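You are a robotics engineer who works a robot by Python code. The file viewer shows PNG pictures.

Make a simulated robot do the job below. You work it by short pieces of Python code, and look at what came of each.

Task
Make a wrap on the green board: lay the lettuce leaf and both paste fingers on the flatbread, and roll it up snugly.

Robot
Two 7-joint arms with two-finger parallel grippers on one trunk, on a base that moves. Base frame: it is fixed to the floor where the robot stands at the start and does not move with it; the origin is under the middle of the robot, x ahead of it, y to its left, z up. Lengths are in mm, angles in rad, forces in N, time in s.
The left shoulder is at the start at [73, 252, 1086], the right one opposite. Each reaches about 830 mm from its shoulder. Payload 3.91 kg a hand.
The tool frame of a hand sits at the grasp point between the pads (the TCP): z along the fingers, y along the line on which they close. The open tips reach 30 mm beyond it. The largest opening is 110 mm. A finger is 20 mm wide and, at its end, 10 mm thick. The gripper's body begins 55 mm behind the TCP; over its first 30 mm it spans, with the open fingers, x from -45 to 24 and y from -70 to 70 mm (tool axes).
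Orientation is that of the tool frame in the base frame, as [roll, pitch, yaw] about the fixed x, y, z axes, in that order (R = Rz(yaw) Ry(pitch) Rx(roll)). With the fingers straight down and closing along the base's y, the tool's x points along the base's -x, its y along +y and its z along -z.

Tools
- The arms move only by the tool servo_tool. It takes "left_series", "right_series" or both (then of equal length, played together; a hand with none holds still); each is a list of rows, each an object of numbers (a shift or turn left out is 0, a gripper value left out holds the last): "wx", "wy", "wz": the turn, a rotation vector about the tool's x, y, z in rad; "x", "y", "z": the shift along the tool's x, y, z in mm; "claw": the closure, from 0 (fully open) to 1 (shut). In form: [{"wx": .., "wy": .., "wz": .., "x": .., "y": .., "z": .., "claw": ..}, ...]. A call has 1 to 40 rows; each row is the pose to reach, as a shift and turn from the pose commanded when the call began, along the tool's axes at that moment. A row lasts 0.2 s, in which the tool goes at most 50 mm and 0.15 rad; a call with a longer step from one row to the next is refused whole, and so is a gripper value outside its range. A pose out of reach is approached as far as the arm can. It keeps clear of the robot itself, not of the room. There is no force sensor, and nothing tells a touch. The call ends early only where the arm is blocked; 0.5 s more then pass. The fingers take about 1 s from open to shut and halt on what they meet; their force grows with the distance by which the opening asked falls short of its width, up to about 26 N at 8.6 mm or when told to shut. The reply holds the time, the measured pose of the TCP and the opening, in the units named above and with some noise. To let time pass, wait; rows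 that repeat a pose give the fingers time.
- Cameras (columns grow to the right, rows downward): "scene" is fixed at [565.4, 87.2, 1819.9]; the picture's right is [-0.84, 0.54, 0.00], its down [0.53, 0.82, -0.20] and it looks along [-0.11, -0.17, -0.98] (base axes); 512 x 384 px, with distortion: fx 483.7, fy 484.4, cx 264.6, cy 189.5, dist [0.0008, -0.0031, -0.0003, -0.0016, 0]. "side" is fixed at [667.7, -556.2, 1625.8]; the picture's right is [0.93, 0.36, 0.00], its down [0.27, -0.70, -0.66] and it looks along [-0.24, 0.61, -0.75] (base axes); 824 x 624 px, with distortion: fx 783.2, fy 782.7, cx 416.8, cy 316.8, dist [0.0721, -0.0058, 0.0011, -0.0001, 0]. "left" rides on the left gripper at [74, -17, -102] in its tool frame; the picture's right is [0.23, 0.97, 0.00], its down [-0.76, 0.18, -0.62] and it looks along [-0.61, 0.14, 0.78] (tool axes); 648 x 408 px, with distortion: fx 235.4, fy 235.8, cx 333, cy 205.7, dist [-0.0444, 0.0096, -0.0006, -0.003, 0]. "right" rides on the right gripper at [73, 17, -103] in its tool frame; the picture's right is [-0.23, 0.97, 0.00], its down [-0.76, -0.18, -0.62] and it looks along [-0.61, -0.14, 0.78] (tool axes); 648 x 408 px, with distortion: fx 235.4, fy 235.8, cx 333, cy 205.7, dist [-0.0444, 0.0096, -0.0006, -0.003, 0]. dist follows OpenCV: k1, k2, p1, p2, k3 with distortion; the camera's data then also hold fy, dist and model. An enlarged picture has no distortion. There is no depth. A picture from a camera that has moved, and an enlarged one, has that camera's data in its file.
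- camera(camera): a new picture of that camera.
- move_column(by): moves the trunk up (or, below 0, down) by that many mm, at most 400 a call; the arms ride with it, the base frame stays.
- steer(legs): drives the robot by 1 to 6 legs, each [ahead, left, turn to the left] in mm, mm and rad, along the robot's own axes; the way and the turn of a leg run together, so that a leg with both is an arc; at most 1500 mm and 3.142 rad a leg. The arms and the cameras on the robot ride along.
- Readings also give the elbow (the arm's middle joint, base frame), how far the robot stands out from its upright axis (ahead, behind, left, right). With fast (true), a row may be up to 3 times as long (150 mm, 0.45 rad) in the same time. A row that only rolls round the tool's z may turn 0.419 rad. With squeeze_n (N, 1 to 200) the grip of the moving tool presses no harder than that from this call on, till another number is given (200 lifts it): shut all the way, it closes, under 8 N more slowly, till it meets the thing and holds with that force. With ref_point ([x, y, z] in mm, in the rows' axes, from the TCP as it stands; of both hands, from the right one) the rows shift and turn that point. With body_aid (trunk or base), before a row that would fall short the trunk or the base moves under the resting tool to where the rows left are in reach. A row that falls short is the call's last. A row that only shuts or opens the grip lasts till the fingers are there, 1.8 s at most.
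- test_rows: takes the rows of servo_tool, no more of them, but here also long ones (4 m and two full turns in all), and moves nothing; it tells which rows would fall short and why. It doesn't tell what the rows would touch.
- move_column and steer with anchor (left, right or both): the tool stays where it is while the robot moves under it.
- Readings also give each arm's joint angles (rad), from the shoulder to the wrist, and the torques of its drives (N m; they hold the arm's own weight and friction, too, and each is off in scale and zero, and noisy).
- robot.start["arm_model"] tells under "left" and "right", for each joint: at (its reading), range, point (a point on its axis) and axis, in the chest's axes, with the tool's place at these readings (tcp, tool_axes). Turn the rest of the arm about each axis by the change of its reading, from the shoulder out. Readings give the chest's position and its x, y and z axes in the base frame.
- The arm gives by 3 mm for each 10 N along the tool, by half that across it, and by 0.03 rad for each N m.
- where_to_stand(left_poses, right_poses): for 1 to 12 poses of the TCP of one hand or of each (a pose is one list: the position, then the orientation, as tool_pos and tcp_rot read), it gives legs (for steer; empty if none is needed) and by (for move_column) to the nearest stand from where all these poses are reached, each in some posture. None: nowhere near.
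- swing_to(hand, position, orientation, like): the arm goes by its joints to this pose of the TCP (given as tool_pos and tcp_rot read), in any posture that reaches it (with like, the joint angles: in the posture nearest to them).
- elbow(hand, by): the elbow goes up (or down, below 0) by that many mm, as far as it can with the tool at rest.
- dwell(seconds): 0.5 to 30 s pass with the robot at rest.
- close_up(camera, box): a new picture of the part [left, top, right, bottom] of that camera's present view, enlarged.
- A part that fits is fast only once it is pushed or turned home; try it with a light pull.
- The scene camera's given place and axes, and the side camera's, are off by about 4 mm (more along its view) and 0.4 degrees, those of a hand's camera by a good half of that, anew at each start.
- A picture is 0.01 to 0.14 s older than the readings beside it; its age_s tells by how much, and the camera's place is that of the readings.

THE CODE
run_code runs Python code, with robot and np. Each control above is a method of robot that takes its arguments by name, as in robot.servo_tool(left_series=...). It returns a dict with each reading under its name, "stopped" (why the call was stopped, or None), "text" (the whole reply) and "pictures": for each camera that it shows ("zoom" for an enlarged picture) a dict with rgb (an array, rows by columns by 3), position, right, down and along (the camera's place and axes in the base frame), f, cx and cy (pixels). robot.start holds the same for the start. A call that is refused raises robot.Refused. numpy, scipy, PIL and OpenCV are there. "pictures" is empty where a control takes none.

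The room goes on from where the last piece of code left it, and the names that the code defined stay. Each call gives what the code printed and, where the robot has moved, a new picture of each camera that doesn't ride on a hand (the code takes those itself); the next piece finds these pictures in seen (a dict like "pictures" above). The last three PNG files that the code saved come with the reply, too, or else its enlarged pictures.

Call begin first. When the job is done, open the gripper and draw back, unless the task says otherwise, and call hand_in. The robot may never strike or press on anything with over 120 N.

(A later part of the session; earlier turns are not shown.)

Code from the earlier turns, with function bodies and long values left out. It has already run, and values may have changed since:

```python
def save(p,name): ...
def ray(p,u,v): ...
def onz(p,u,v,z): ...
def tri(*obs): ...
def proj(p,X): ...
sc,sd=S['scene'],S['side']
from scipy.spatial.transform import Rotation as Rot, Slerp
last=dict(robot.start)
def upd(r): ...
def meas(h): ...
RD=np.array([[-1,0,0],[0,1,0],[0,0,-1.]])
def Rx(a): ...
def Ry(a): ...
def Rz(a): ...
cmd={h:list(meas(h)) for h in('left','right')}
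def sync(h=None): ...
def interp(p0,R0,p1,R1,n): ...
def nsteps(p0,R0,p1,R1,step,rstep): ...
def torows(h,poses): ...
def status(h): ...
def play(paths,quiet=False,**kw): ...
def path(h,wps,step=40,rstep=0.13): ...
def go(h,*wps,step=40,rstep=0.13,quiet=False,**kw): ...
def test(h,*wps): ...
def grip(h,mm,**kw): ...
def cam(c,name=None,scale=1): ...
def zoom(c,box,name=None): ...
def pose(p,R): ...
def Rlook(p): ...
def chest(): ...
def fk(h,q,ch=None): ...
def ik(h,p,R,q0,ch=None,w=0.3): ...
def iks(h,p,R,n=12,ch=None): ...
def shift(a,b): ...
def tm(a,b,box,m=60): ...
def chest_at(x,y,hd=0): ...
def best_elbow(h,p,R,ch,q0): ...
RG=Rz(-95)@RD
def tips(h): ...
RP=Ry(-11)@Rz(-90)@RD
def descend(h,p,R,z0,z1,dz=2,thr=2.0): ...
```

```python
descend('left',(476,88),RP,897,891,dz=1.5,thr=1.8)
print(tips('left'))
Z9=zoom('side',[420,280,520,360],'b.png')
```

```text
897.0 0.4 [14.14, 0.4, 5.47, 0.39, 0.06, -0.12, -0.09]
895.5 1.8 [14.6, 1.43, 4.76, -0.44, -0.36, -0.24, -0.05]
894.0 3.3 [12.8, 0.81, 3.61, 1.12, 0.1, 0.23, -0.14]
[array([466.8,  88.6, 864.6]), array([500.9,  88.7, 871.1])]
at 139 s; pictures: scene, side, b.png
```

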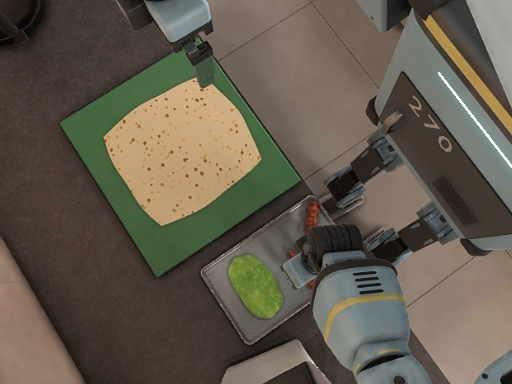

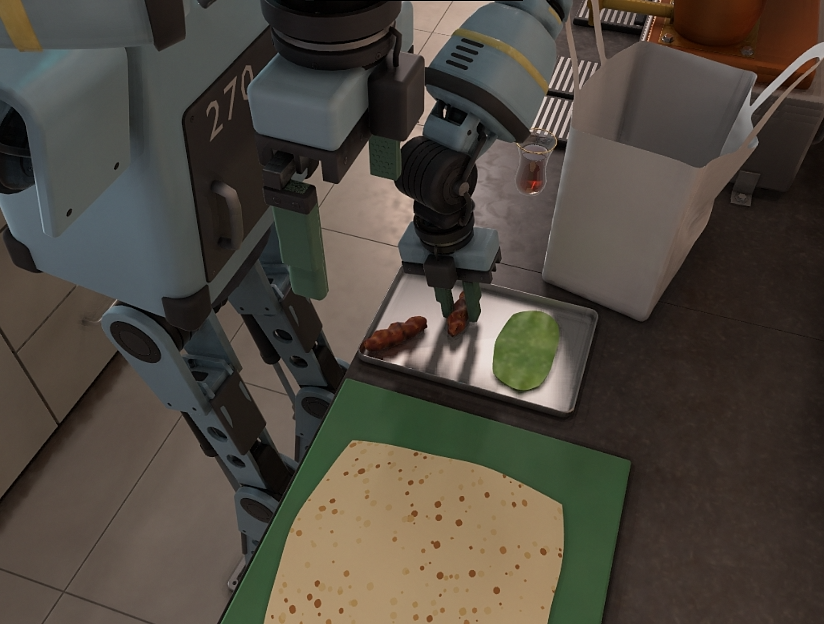

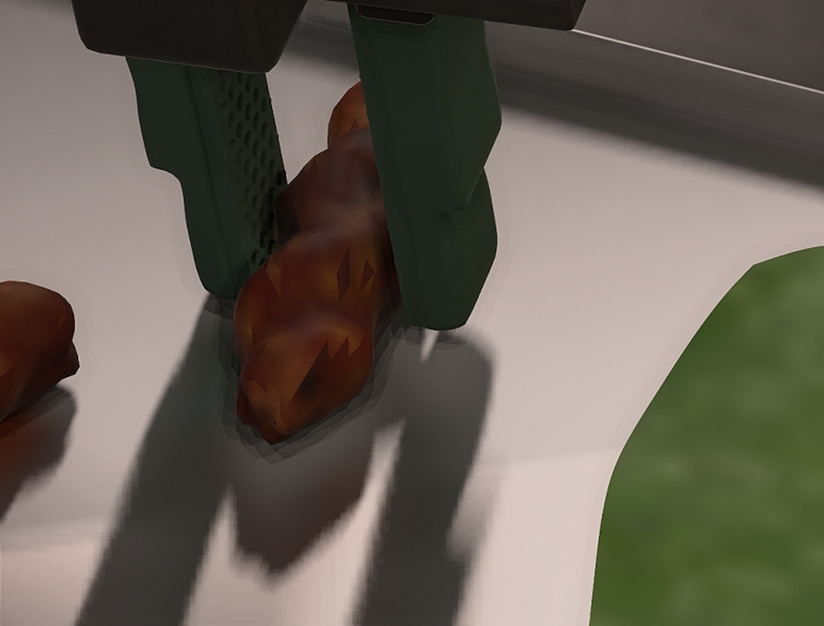

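```python
go('left',((476,88,899),RP),quiet=True);grip('left',38)
go('left',((472,88,930),RP),((470,100,1050),RP),step=20,quiet=True)
test('left',((450,250,1290),Rz(-45)@RD),((520,400,1290),RD),((640,405,1200),Rz(-8)@Ry(-10)@RD))
test('right',((560,50,1250),RD),((630,170,1200),Rz(-8)@Ry(-10)@RD))
status('left');status('right')
zoom('side',[340,240,620,440],'b.png')
```

```text
left opening 38.7 None
every row is in reach
right hand would fall short: row 1, 2 (row 1: joint 2 at its end (1 is at the shoulder); short by 113.0 mm and 0.0 rad; the last pose is in reach with the trunk moved by -50.0 mm; with body_aid the robot looks for a place from which the rows are in reach)
left pos [ 472.8  100.6 1047.5] err [ 2.8  0.6 -2.5] rerr 0.006 open 38.7 q [ 2.1   0.22 -2.03  2.17  1.52 -1.11  0.34] elb [ 472.  369. 1376.]
right pos [ 491.7 -216.5 1310.8] err [ 2.8  0.7 -1. ] rerr 0.005 open 110.2 q [-0.18  2.3   0.73  1.96 -0.81  1.57 -2.38] elb [ 254. -415. 1478.]
at 142 s; pictures: scene, side, b.png
```

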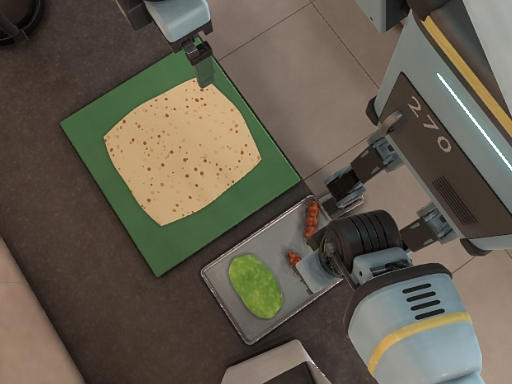

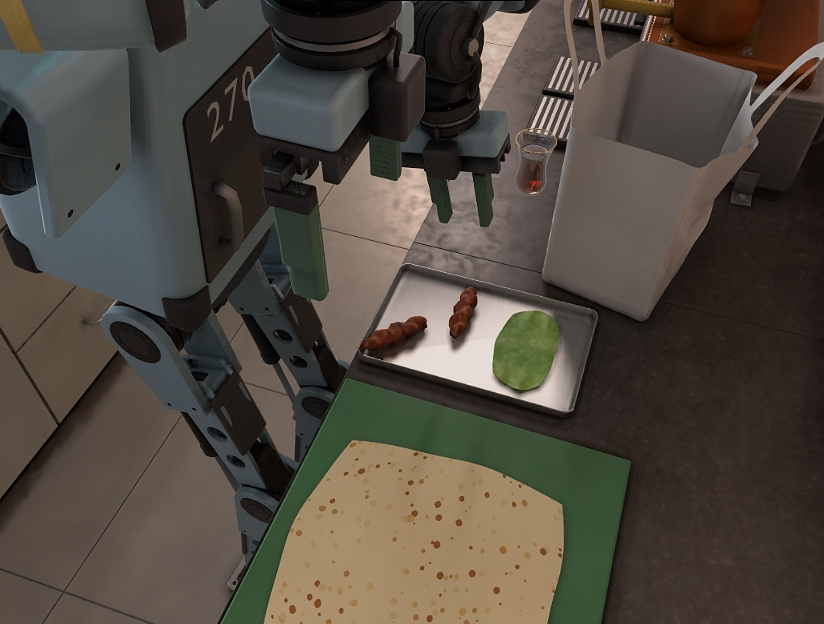

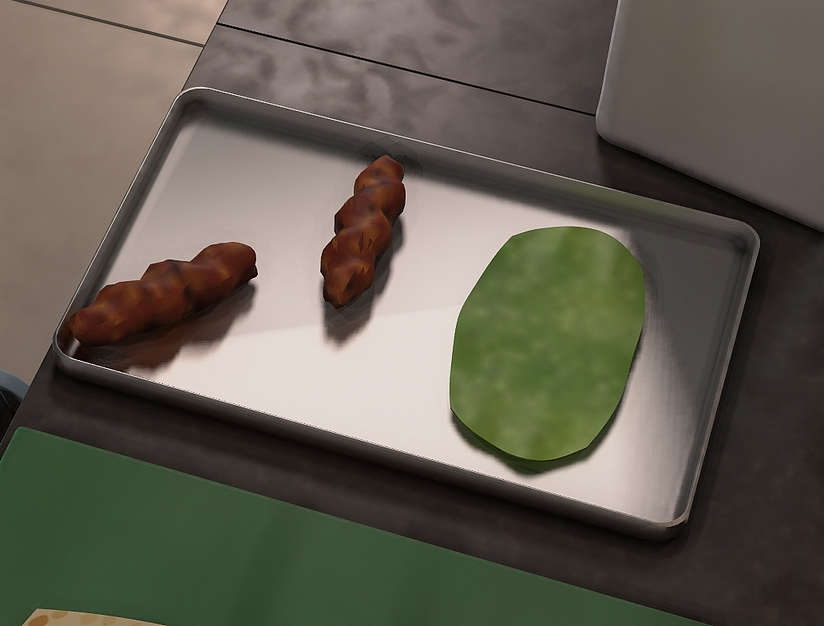

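```python
RL=Rz(-8)@Ry(-10)@RD
go('left',((450,150,1200),Rz(-60)@RD),((450,280,1290),Rz(-30)@RD),((520,410,1290),RD),((650,415,1260),RL),step=35)
q,e,m=ik('right',np.array([520,-150,1250.]),RD,np.array([2.1,0.7,-1.6,1.8,1.9,-1.7,1.2]));print(q.round(2),e,m)
r=upd(robot.swing_to(hand='right',position=[520,-150,1250],orientation=pose((0,0,0),RD)[3:],like=[float(x) for x in q]));print(r['stopped']);sync('right');status('right')
L5=cam('left','a.png',1.5)
```

```text
left pos [ 654.2  414.4 1262.1] err [ 4.2 -0.6  2.1] rerr 0.007 open 38.7 q [ 2.4   0.87 -2.04  1.53  1.93 -1.52  0.43] elb [ 349.  562. 1405.]
[ 2.16  0.87 -1.56  1.99  2.   -1.78  1.17] 0.00011795296600497459 0.23157641571753285
Traceback (most recent call last):
  File "code53", line 5, in <module>
    r=upd(robot.swing_to(hand='right',position=[520,-150,1250],orientation=pose((0,0,0),RD)[3:],like=[float(x) for x in q]));print(r['stopped']);sync('right');status('right')
          ~~~~~~~~~~~~~~^^^^^^^^^^^^^^^^^^^^^^^^^^^^^^^^^^^^^^^^^^^^^^^^^^^^^^^^^^^^^^^^^^^^^^^^^^^^^^^^^^^^^^^^^^^^^^^^^^^
Refused: it found no way there; nothing moved
at 147 s; pictures: scene, side
```

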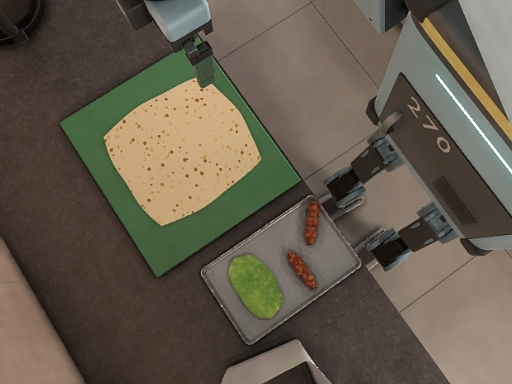

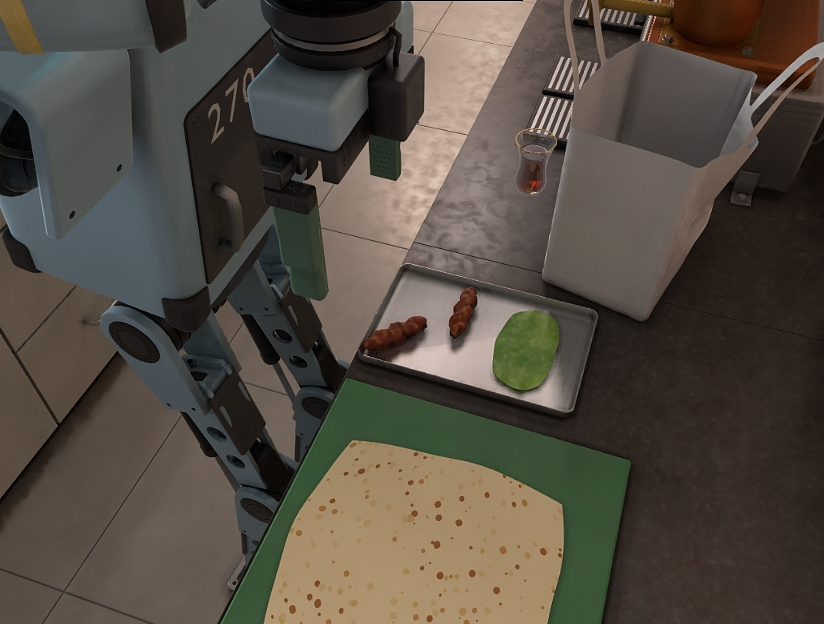

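```python
def swing(h,p,R,q0):
    q,e,m=ik(h,np.array(p,float),R,np.array(q0));print(q.round(2),round(e,2),round(m,2))
    try:
        r=upd(robot.swing_to(hand=h,position=[float(x) for x in p],orientation=pose((0,0,0),R)[3:],like=[float(x) for x in q]));print(r['stopped']);sync(h);cmd[h]=[np.array(p,float),R];status(h);return True
    except robot.Refused as ex: print('refused',ex);return False
for p in ([490,-220,1250],[450,-400,1250],[400,-480,1200]):
    if swing('right',p,RD,[2.16,0.97,-1.56,1.99,-1.14,1.78,-1.97]): break
```

```text
[ 2.18  1.09 -1.55  2.09 -1.14  1.85 -2.08] 0.0 0.16
None
right pos [ 488.7 -220.4 1252.3] err [-1.3 -0.4  2.3] rerr 0.007 open 110.2 q [ 2.18  1.09 -1.57  2.09 -1.14  1.84 -2.09] elb [ 319. -460. 1346.]
at 153 s; pictures: scene, side
```

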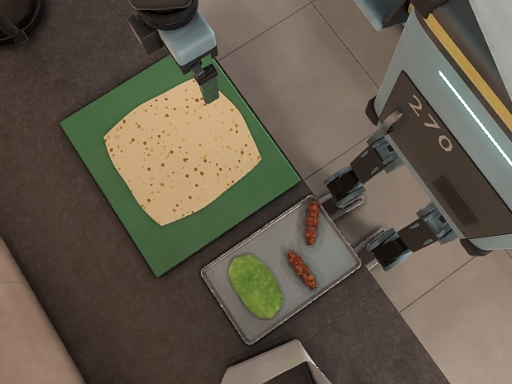

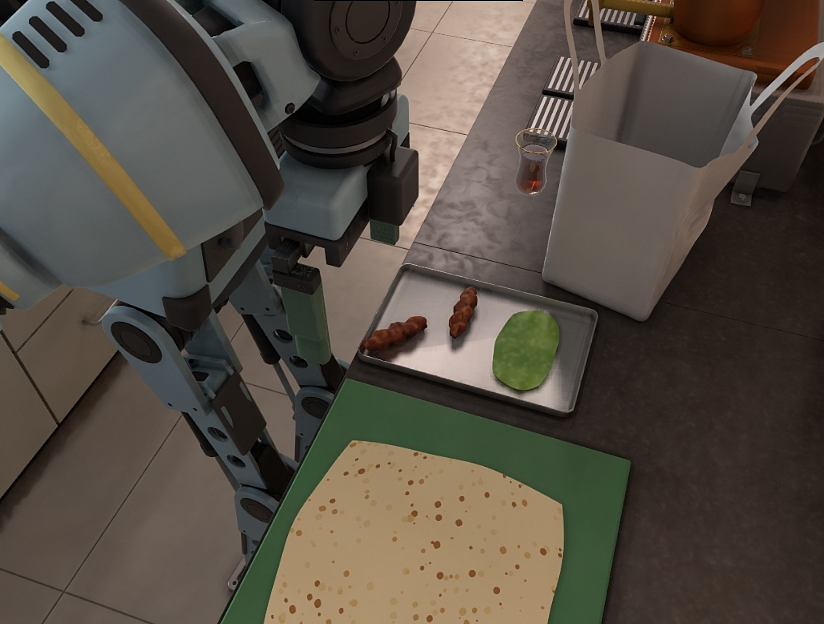

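```python
test('right',((560,50,1230),RD),((630,170,1200),RL),((630,180,1105),RL),((700,170,1130),Rz(-3)@Ry(-10)@RD),((770,28,1105),Rz(9)@Ry(-15)@RD))
go('right',((560,50,1230),RD,0.55),((630,165,1200),RL),step=35)
go('left',((665,410,1200),RL,0.55),step=20)
L5=cam('left','a.png',1.5);R5=cam('right','b.png',1.5)
```

```text
every row is in reach
right pos [ 626.4  167.5 1203. ] err [-3.6  2.5  3. ] rerr 0.002 open 49.4 q [ 2.07 -0.12 -1.7   1.15 -1.33  1.54 -1.75] elb [ 470. -114. 1376.]
left pos [ 667.7  408.5 1201.1] err [ 2.7 -1.5  1.1] rerr 0.007 open 49.6 q [ 2.28  0.87 -2.06  1.56  1.86 -1.4   0.46] elb [ 366.  564. 1379.]
at 157 s; pictures: scene, side, a.png, b.png
```

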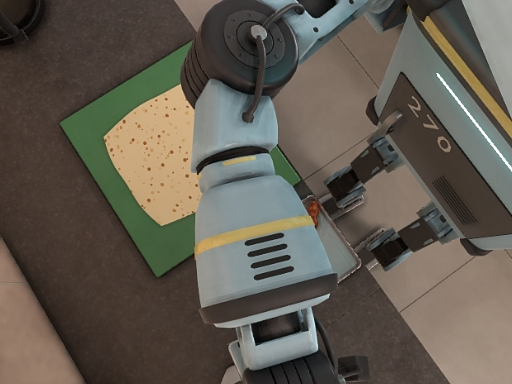

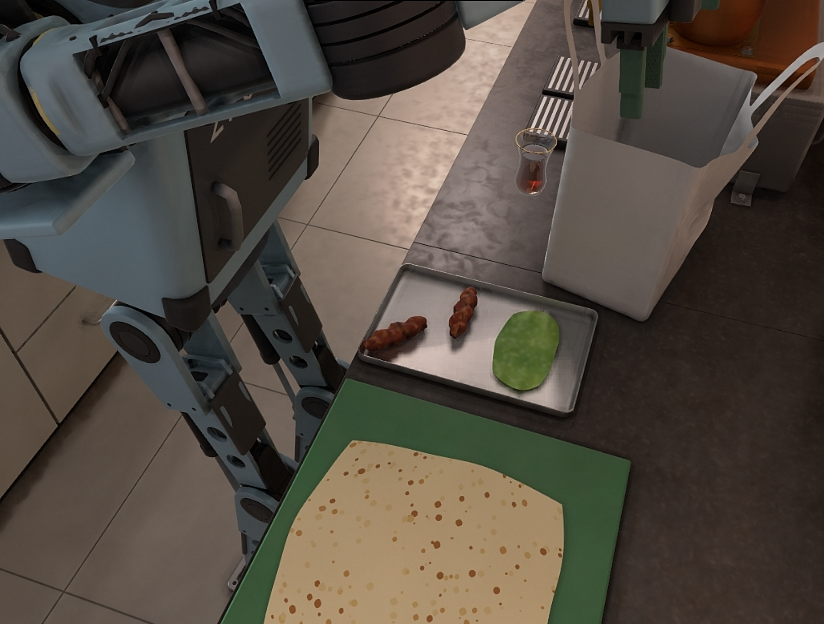

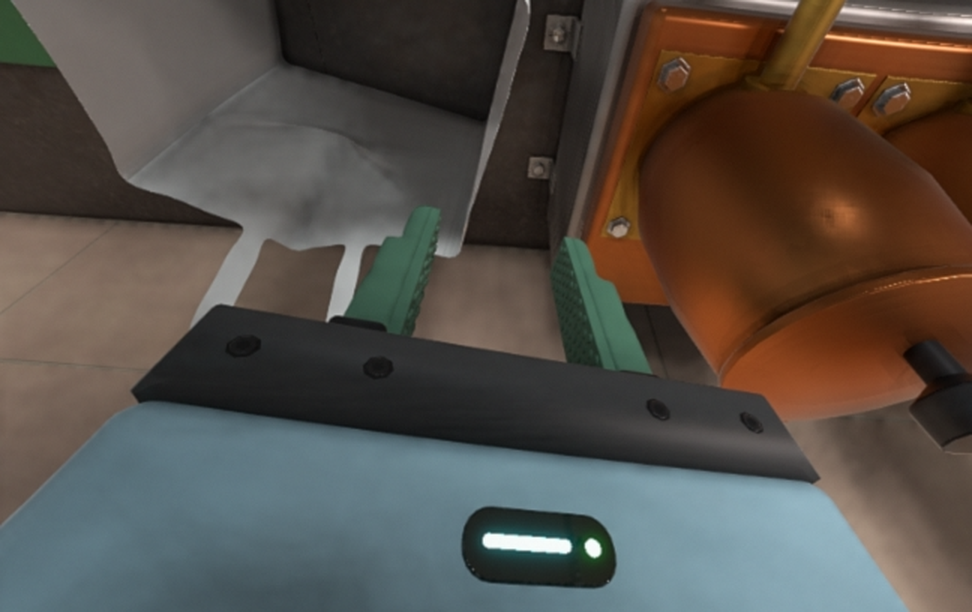

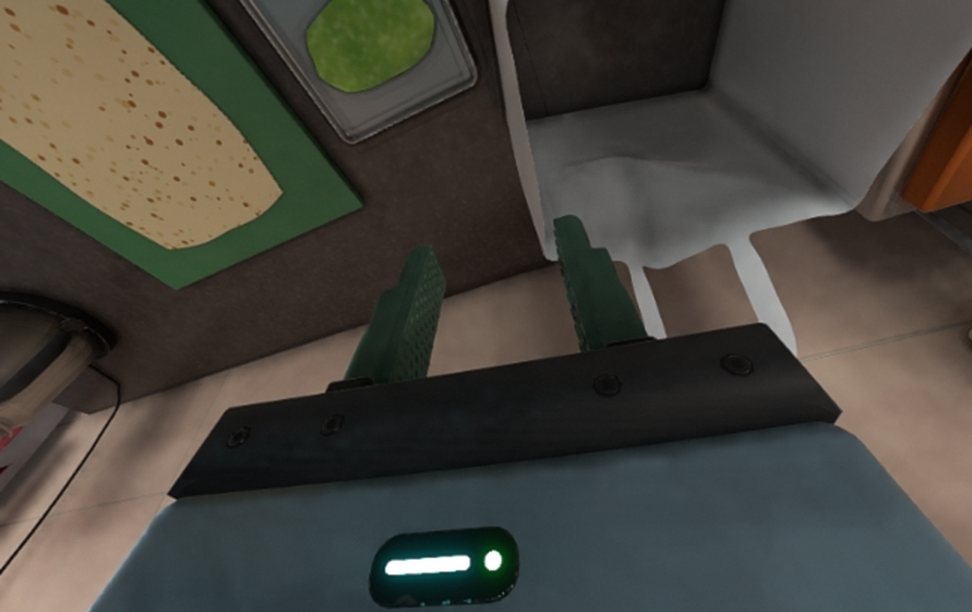

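```python
print('far +y corner',tri((L5,455/1.5,255/1.5),(R5,853/1.5,208/1.5)))
print('far -y corner',tri((L5,126/1.5,178/1.5),(R5,549/1.5,260/1.5)))
print('floor far +y',tri((L5,487/1.5,121/1.5),(R5,708/1.5,89/1.5)))
for uv in [(527,10),(505,105),(480,180),(462,245)]: print('L rim',onz(L5,uv[0]/1.5,uv[1]/1.5,1110).round())
for uv in [(507,10),(515,80),(532,160),(545,230)]: print('R rim',onz(R5,uv[0]/1.5,uv[1]/1.5,1110).round())
for z in(1100,1150,1200): print('pot',onz(L5,640/1.5,190/1.5,z).round())
```

```text
far +y corner (array([ 743.3,  379.8, 1098.4]), [2.2, 2.2])
far -y corner (array([ 703.6,  177.2, 1101.9]), [3.8, 3.8])
floor far +y (array([743.3, 386.6, 860.4]), [4.5, 4.5])
L rim [ 600.  412. 1110.]
L rim [ 636.  406. 1110.]
L rim [ 675.  396. 1110.]
L rim [ 722.  386. 1110.]
R rim [ 567.  196. 1110.]
R rim [ 592.  191. 1110.]
R rim [ 631.  187. 1110.]
R rim [ 677.  181. 1110.]
pot [ 677.  489. 1100.]
pot [ 650.  467. 1150.]
pot [ 624.  445. 1200.]
at 157 s; pictures: none, as the robot has not moved
```

```python
def both(wl,wr,step=30,rstep=0.12,quiet=False,**kw):
    pl,Rl=cmd['left'];pr,Rr=cmd['right'];ol=[];orr=[]
    for a,b in zip(wl,wr):
        p1=np.array(a[0],float) if a[0] is not None else pl;R1=a[1] if len(a)>1 and a[1] is not None else Rl
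        p2=np.array(b[0],float) if b[0] is not None else pr;R2=b[1] if len(b)>1 and b[1] is not None else Rr
        n=max(nsteps(pl,Rl,p1,R1,step,rstep),nsteps(pr,Rr,p2,R2,step,rstep))
        ol+=[(x,y,a[2] if len(a)>2 else None) for x,y in interp(pl,Rl,p1,R1,n)]
        orr+=[(x,y,b[2] if len(b)>2 else None) for x,y in interp(pr,Rr,p2,R2,n)]
        pl,Rl,pr,Rr=p1,R1,p2,R2
    return play({'left':ol,'right':orr},quiet=quiet,**kw)
def grip2(l,r_,**kw):
    r=upd(robot.servo_tool(left_series=[{'claw':float(np.clip(1-l/110,0,1))}],right_series=[{'claw':float(np.clip(1-r_/110,0,1))}],**kw));print('open',r['left_opening'],r['right_opening'],r['stopped'])
RL2=Rz(-11)@Ry(-8)@RD;RR2=Rz(-7)@Ry(-8)@RD
both([((666,399,1160),RL2,0.65),((668,399,1097),RL2)],[((632,186,1160),RR2,0.65),((634,186,1097),RR2)],step=12)
L5=cam('left','a.png',1.5);R5=cam('right','b.png',1.5)
```

```text
left pos [ 669.9  399.1 1096.8] err [ 1.9  0.1 -0.2] rerr 0.009 open 38.0 q [ 2.1   0.85 -2.12  1.6   1.77 -1.22  0.47] elb [ 380.  558. 1343.]
right pos [ 633.1  185.4 1099.3] err [-0.9 -0.6  2.3] rerr 0.006 open 38.7 q [ 1.88 -0.18 -1.79  1.1  -1.42  1.41 -1.76] elb [ 479.  -91. 1319.]
at 161 s; pictures: scene, side, a.png, b.png
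```

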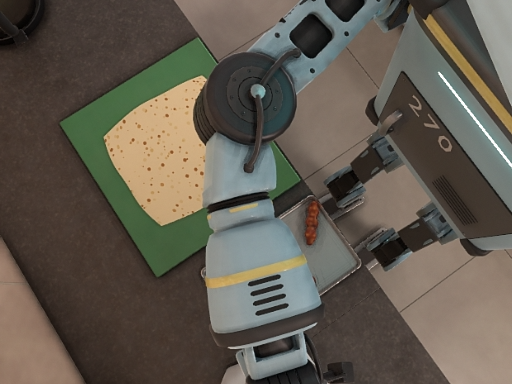

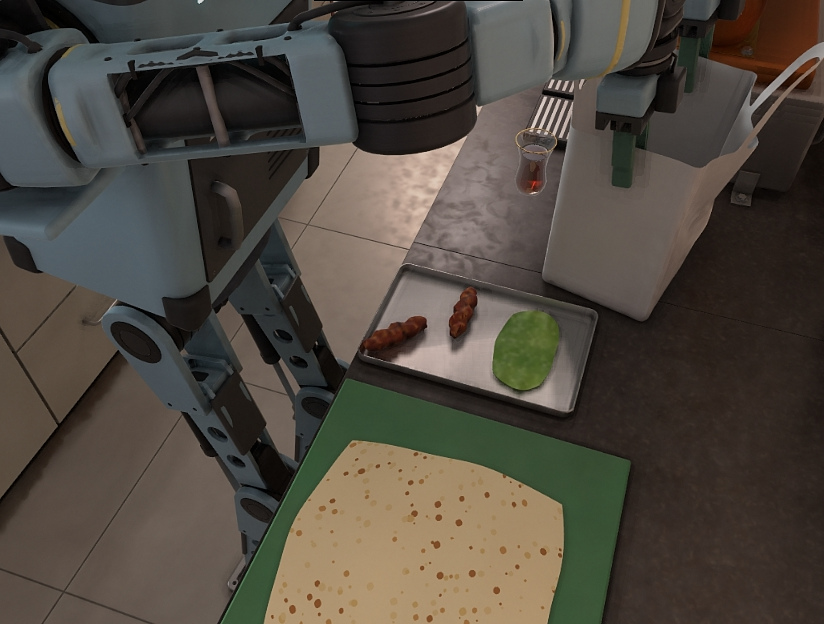

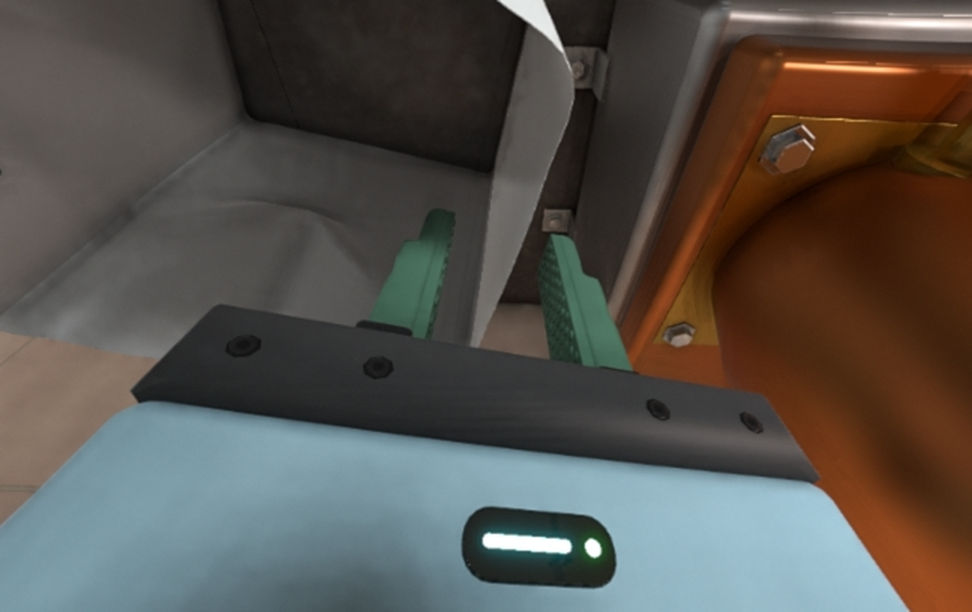

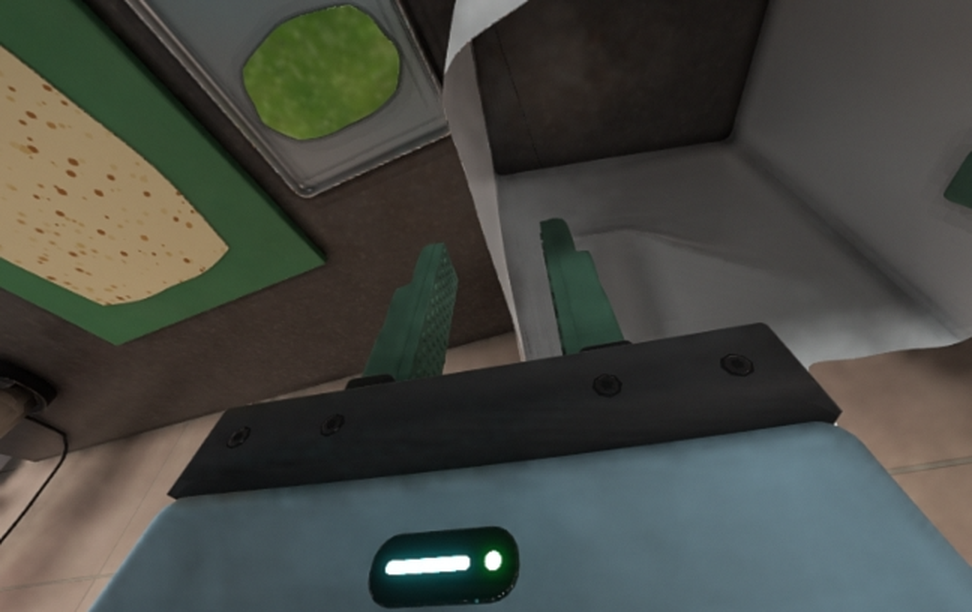

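```python
grip2(0,0,squeeze_n=8)
G={h:[cmd[h][0].copy(),cmd[h][1].copy()] for h in cmd};C0=np.array([654,290,0.])
def rigid(c,yaw,dz):
    return [[(np.array([c[0],c[1],dz])+Rz(yaw)@(G[h][0]-C0),Rz(yaw)@G[h][1])] for h in('left','right')]
both(*rigid((654,290),0,35),step=6)
a,b=rigid((747,144),18.5,35);test('left',a[0]);test('right',b[0])
zoom('side',[500,0,824,400],'a.png')
```

```text
open 1.6 1.3 None
left pos [ 670.   399.8 1132.9] err [2.  0.8 0.9] rerr 0.009 open 1.6 q [ 2.18  0.85 -2.12  1.59  1.82 -1.28  0.44] elb [ 378.  561. 1360.]
right pos [ 633.4  186.5 1135.6] err [-0.6  0.5  3.6] rerr 0.005 open 1.3 q [ 1.96 -0.18 -1.78  1.08 -1.36  1.45 -1.78] elb [ 474.  -90. 1342.]
every row is in reach
every row is in reach
at 165 s; pictures: scene, side, a.png
```

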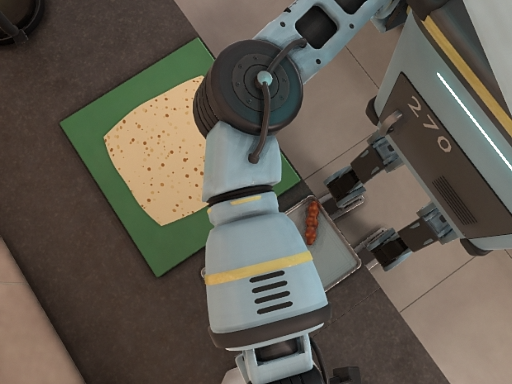

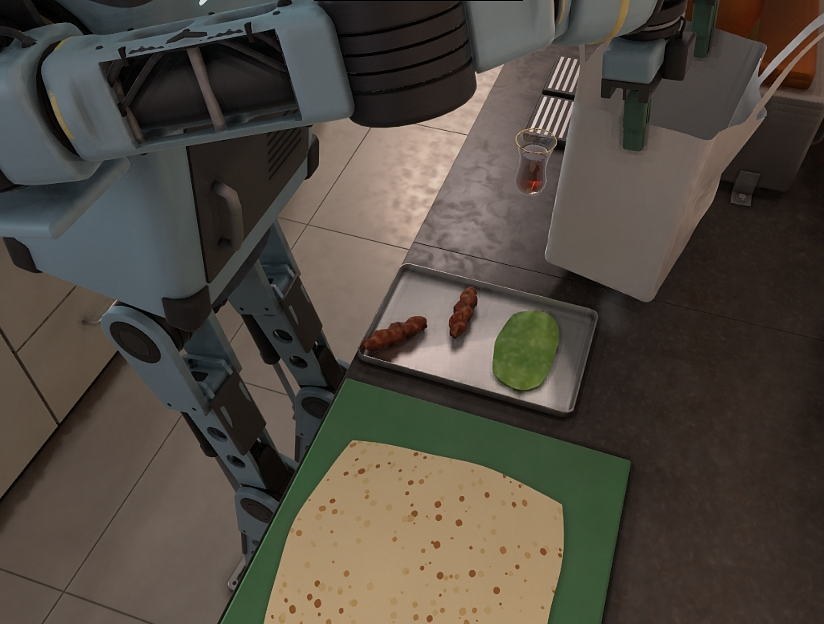

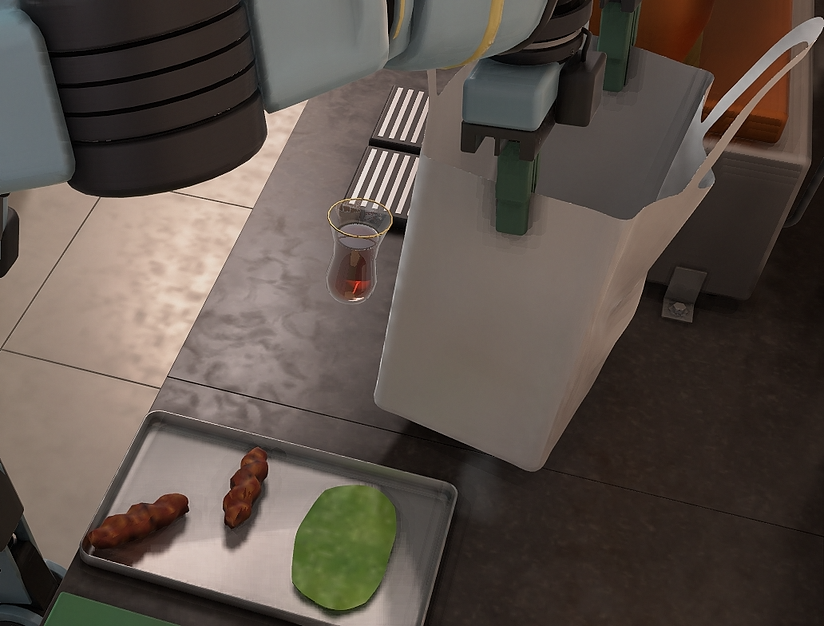

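```python
w=[rigid((700,235),9,40),rigid((747,144),18.5,35),rigid((747,144),18.5,3)]
both([x[0][0] for x in w],[x[1][0] for x in w],step=12,rstep=0.04)
Zs=zoom('side',[560,60,824,440],'a.png')
```

```text
left pos [ 727.   252.2 1101.8] err [1.3 0.4 1.8] rerr 0.008 open 1.6 q [ 2.03  0.41 -2.08  1.31  1.86 -1.23  0.92] elb [ 464.  432. 1355.]
right pos [ 763.2   38.8 1104.5] err [ 2.2 -0.2  4.5] rerr 0.005 open 1.3 q [ 1.82  0.03 -1.78  0.82 -1.42  1.4  -2.56] elb [ 495. -163. 1299.]
at 170 s; pictures: scene, side, a.png
```

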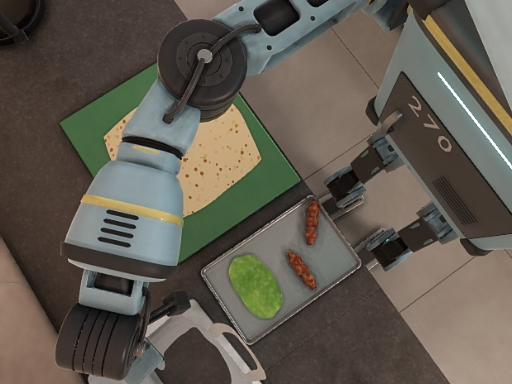

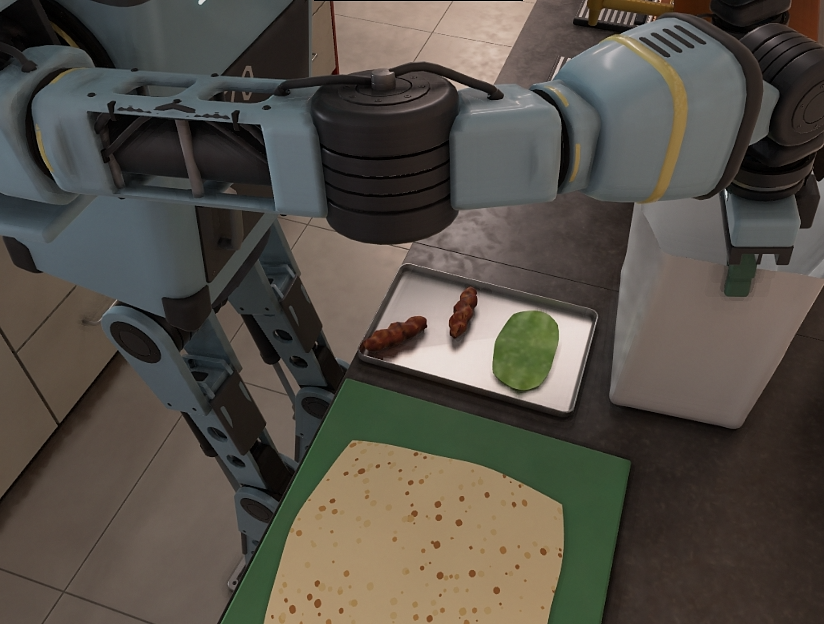

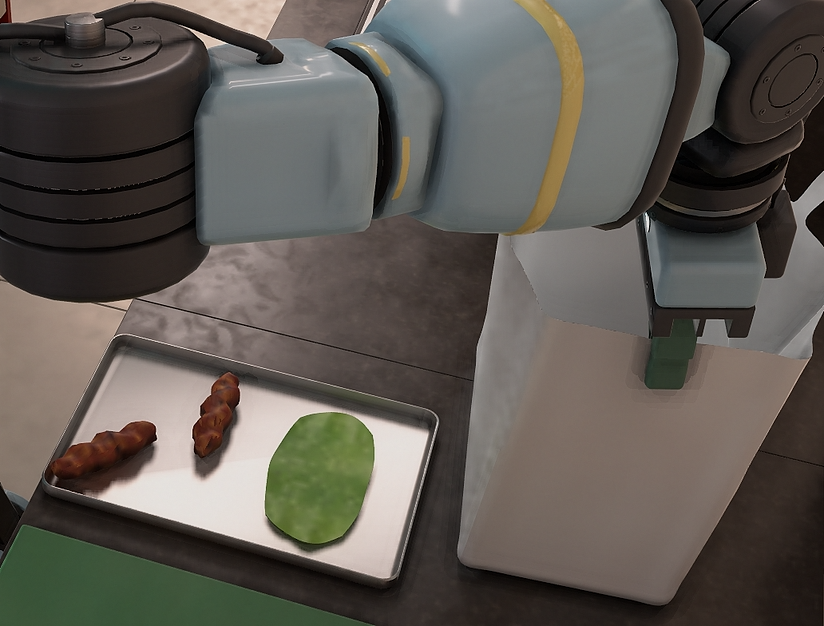

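```python
both(*rigid((746,143),18.5,-2),step=5,quiet=True)
grip2(30,30)
pl,pr=cmd['left'][0].copy(),cmd['right'][0].copy()
both([(pl+[-8,3,70],None),(pl+[-10,60,90],None),((560,360,1250),RD),((480,330,1200),RD)],[(pr+[-8,-3,70],None),(pr+[-15,-60,80],None),((600,-150,1150),RD),((480,-250,1120),RD)],step=25)
Zs=zoom('side',[560,20,824,440],'a.png')
```

```text
open 30.6 30.5 None
left pos [ 481.6  330.8 1198. ] err [ 1.6  0.8 -2. ] rerr 0.01 open 30.6 q [ 2.46  0.99 -2.05  2.2   2.   -1.5   1.09] elb [ 311.  588. 1395.]
right pos [ 478.6 -247.9 1120. ] err [-1.4  2.1  0. ] rerr 0.007 open 30.5 q [ 2.06  1.27 -1.83  2.27 -1.42  1.58 -2.15] elb [ 284. -492. 1304.]
at 177 s; pictures: scene, side, a.png
```

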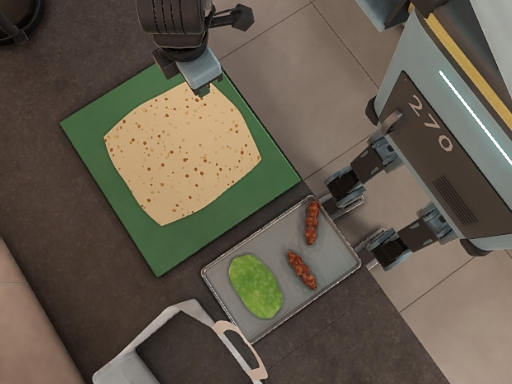

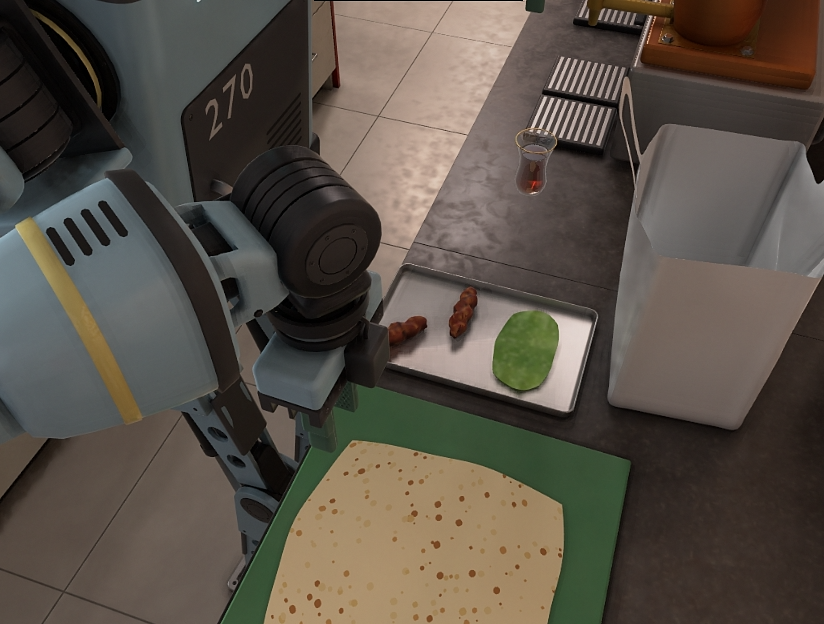

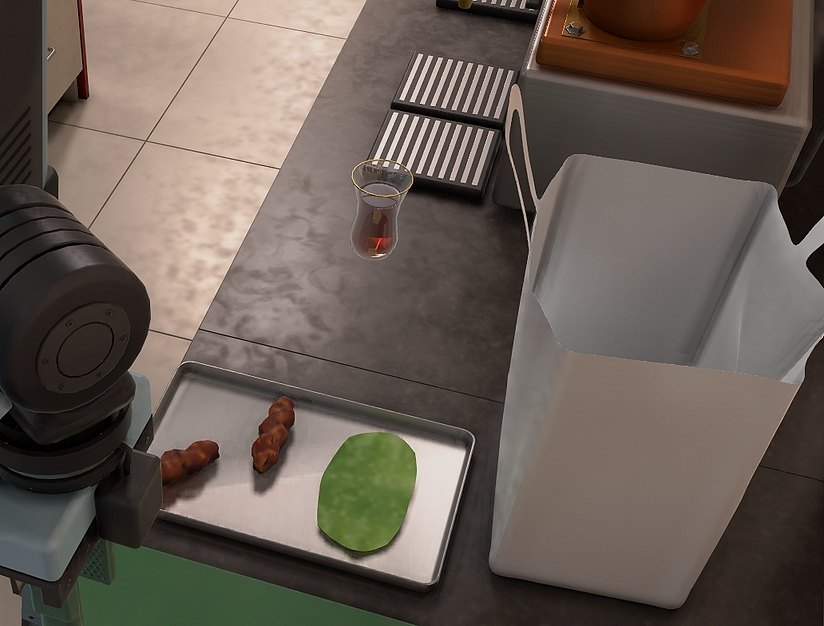

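```python
r=upd(robot.steer(legs=[[-100,0,0],[0,-285,0]]));print(r['stopped'],r['robot x, y, heading']);sync()
both([((430,0,1200),RD)],[((430,-480,1200),RD)],quiet=True)
r=upd(robot.move_column(by=-130));print(r['text']);sync()
```

```text
None [64.4, -218.5, 0.002]
time_s: 185.3
left_tool_pos: [433.4, 0.2, 1065.4]
left_tcp_rot: [-3.14, 0.003, -3.139]
left_opening: 30.6
left_joint angles: [2.133, 0.897, -1.175, 2.231, 1.892, -1.894, 1.396]
left_joint torques: [12.93, -0.01, 6.3, -1.39, 0.01, 0.1, -0.02]
left_elbow: [354.2, 279.1, 1147.6]
right_tool_pos: [432.8, -480.1, 1066.8]
right_tcp_rot: [-3.137, -0.003, 3.136]
right_opening: 30.5
right_joint angles: [1.944, 0.993, -0.944, 2.236, -1.276, 2.023, -1.843]
right_joint torques: [11.9, 1.18, 6.08, -1.04, -0.1, -0.2, -0.12]
right_elbow: [328.3, -735.2, 1115.4]
trunk travel left (down, up): [-387.0, 127.0]
robot x, y, heading: [64.4, -218.9, 0.002]
stands out: [419.0, 296.0, 568.0, 592.0]
chest position: [108.2, -217.0, 1131.2]
chest axes: [[0.882, 0.0013, -0.4713], [-0.0015, 1.0, -0.0001], [0.4713, 0.0008, 0.882]]
at 185 s; pictures: scene, side
```

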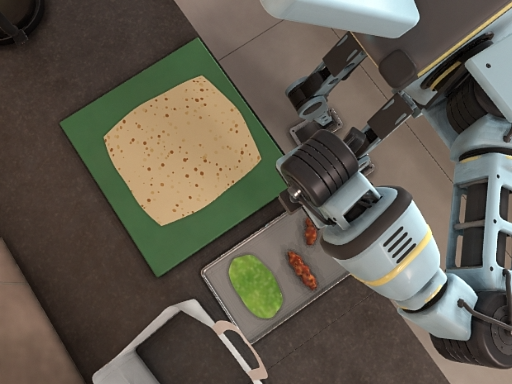

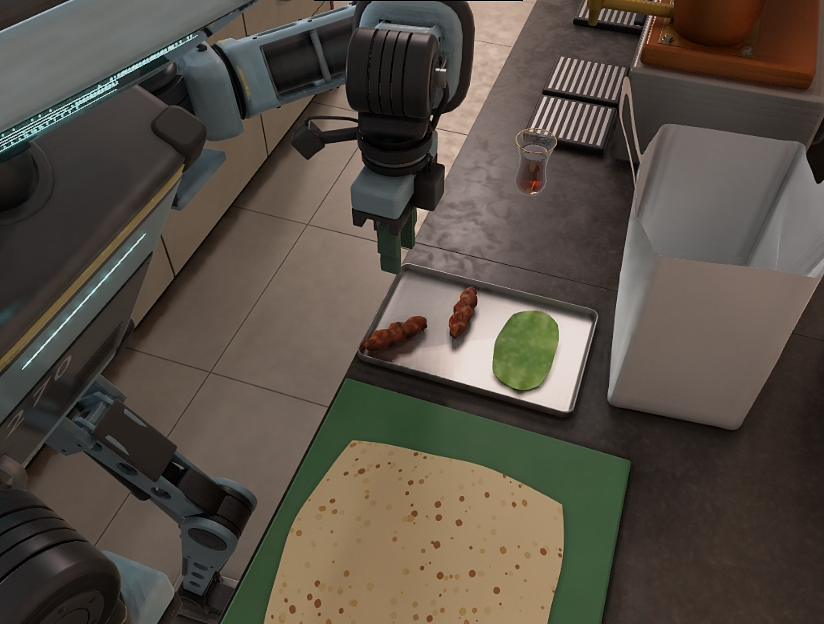

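```python
go('left',((450,-85,980),RD,1),((450,-85,920),RD),step=25)
descend('left',(450,-85),RD,914,890,dz=2,thr=2.5)
print(meas('left')[0])
L7=cam('left','a.png',1.5);Zs=zoom('side',[320,370,460,476],'b.png')
```

```text
left pos [447.1 -84.4 924.2] err [-2.9  0.6  4.2] rerr 0.009 open 0.0 q [ 1.93  0.66 -1.46  2.2   1.52 -1.66  1.52] elb [ 403.  221. 1088.]
914.0 4.1 [14.69, 0.02, 7.21, 0.95, 0.05, -0.05, -0.13]
912.0 5.2 [15.02, 0.7, 6.91, 0.8, 0.08, -0.01, -0.11]
910.0 5.9 [14.82, 0.23, 7.62, 1.12, 0.1, 0.0, -0.07]
908.0 5.6 [15.09, 0.27, 7.66, 1.13, 0.07, 0.04, -0.05]
906.0 6.5 [15.25, 1.17, 6.77, 1.76, 0.02, 0.03, -0.08]
904.0 4.7 [15.19, 0.36, 7.13, 1.37, 0.05, 0.13, -0.11]
902.0 4.3 [14.52, -0.11, 7.15, 1.53, 0.12, 0.07, 0.03]
900.0 5.3 [15.14, 0.6, 7.2, 1.16, 0.04, 0.02, -0.08]
898.0 4.1 [14.49, 1.24, 6.87, 1.45, 0.09, 0.02, -0.04]
896.0 5.9 [14.33, 1.27, 7.06, 1.52, 0.04, 0.01, -0.05]
894.0 7.8 [12.08, 0.75, 5.54, 1.28, -0.05, 0.27, -0.07]
[445.4 -85.  901.8]
at 194 s; pictures: scene, side, a.png, b.png
```

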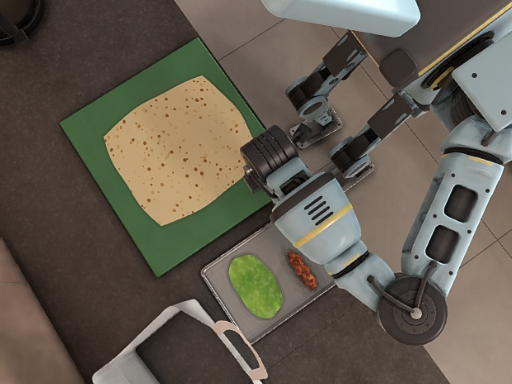

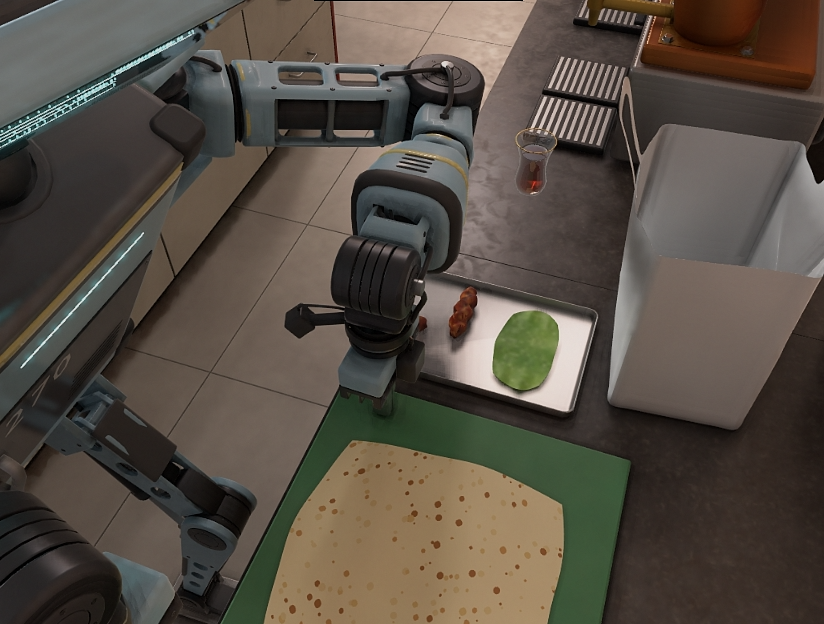

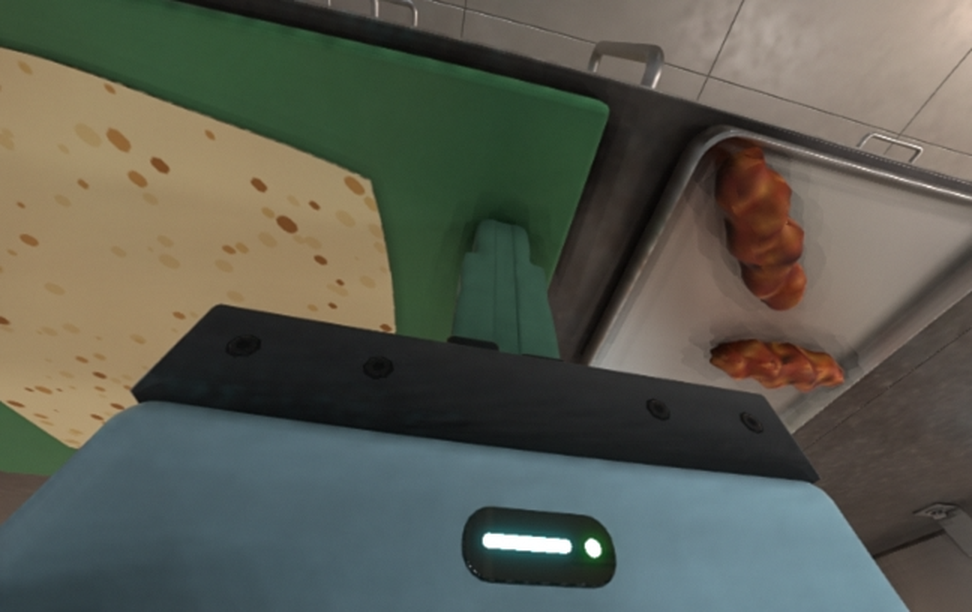

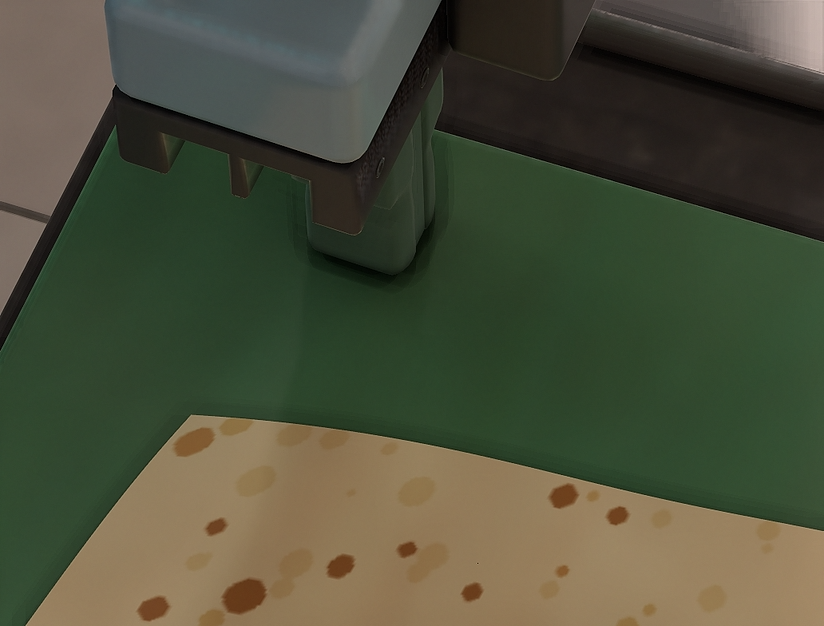

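```python
ZB=872.
def resync(hs=('left','right'),n=3):
    acc={h:[] for h in hs}
    for i in range(n):
        upd(robot.dwell(seconds=0.5))
        for h in hs: acc[h].append(meas(h))
    for h in hs:
        p=np.mean([a[0] for a in acc[h]],0);R=Rot.from_matrix([a[1] for a in acc[h]]).mean().as_matrix()
        print(h,'resync',(p-cmd[h][0]).round(1),round(Rot.from_matrix(R.T@cmd[h][1]).magnitude(),3));cmd[h]=[p,R]
go('left',((450,-85,960),RD,0),quiet=True)
resync()
test('left',((420,-150,960),Ry(-20)@RD),((410,-235,925),Rz(-15)@Ry(-45)@RD))
```

```text
left resync [-3.8 -0.6  6.2] 0.004
right resync [-0.1  0.7 -1.2] 0.002
every row is in reach
at 197 s; pictures: scene, side
```

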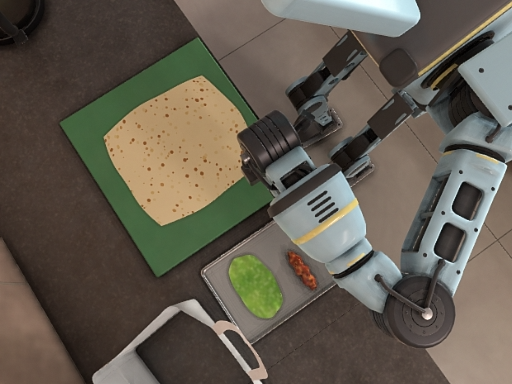

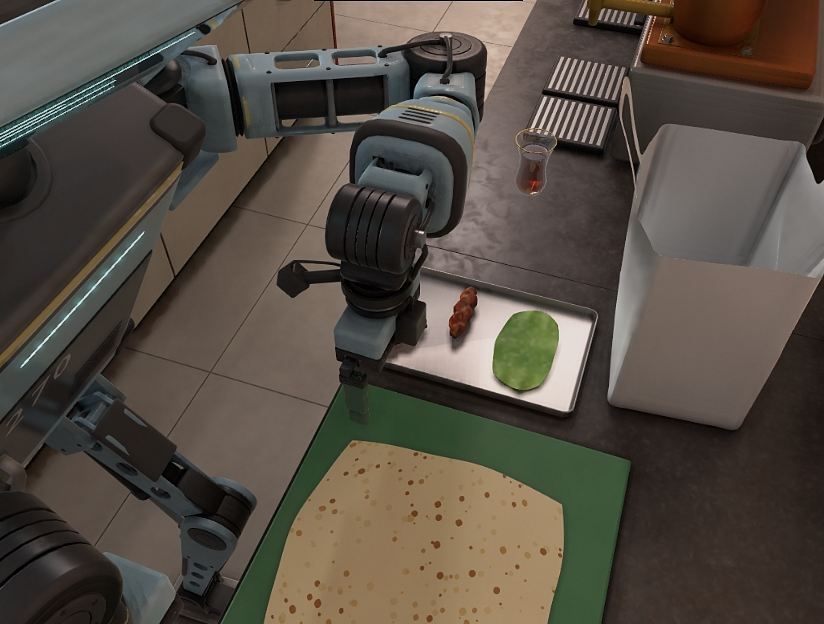

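```python
go('left',((420,-150,960),Ry(-20)@RD),((410,-235,925),Rz(-15)@Ry(-45)@RD),step=25)
L8=cam('left','a.png',1.5)
zoom('left',[200,20,480,196],'b.png')
```

```text
left pos [ 410.8 -238.4  924.8] err [ 0.8 -3.4 -0.2] rerr 0.002 open 110.0 q [ 2.03  0.11 -1.81  2.39  0.67 -1.78  2.  ] elb [ 460.   48. 1110.]
at 198 s; pictures: scene, side, a.png, b.png
```

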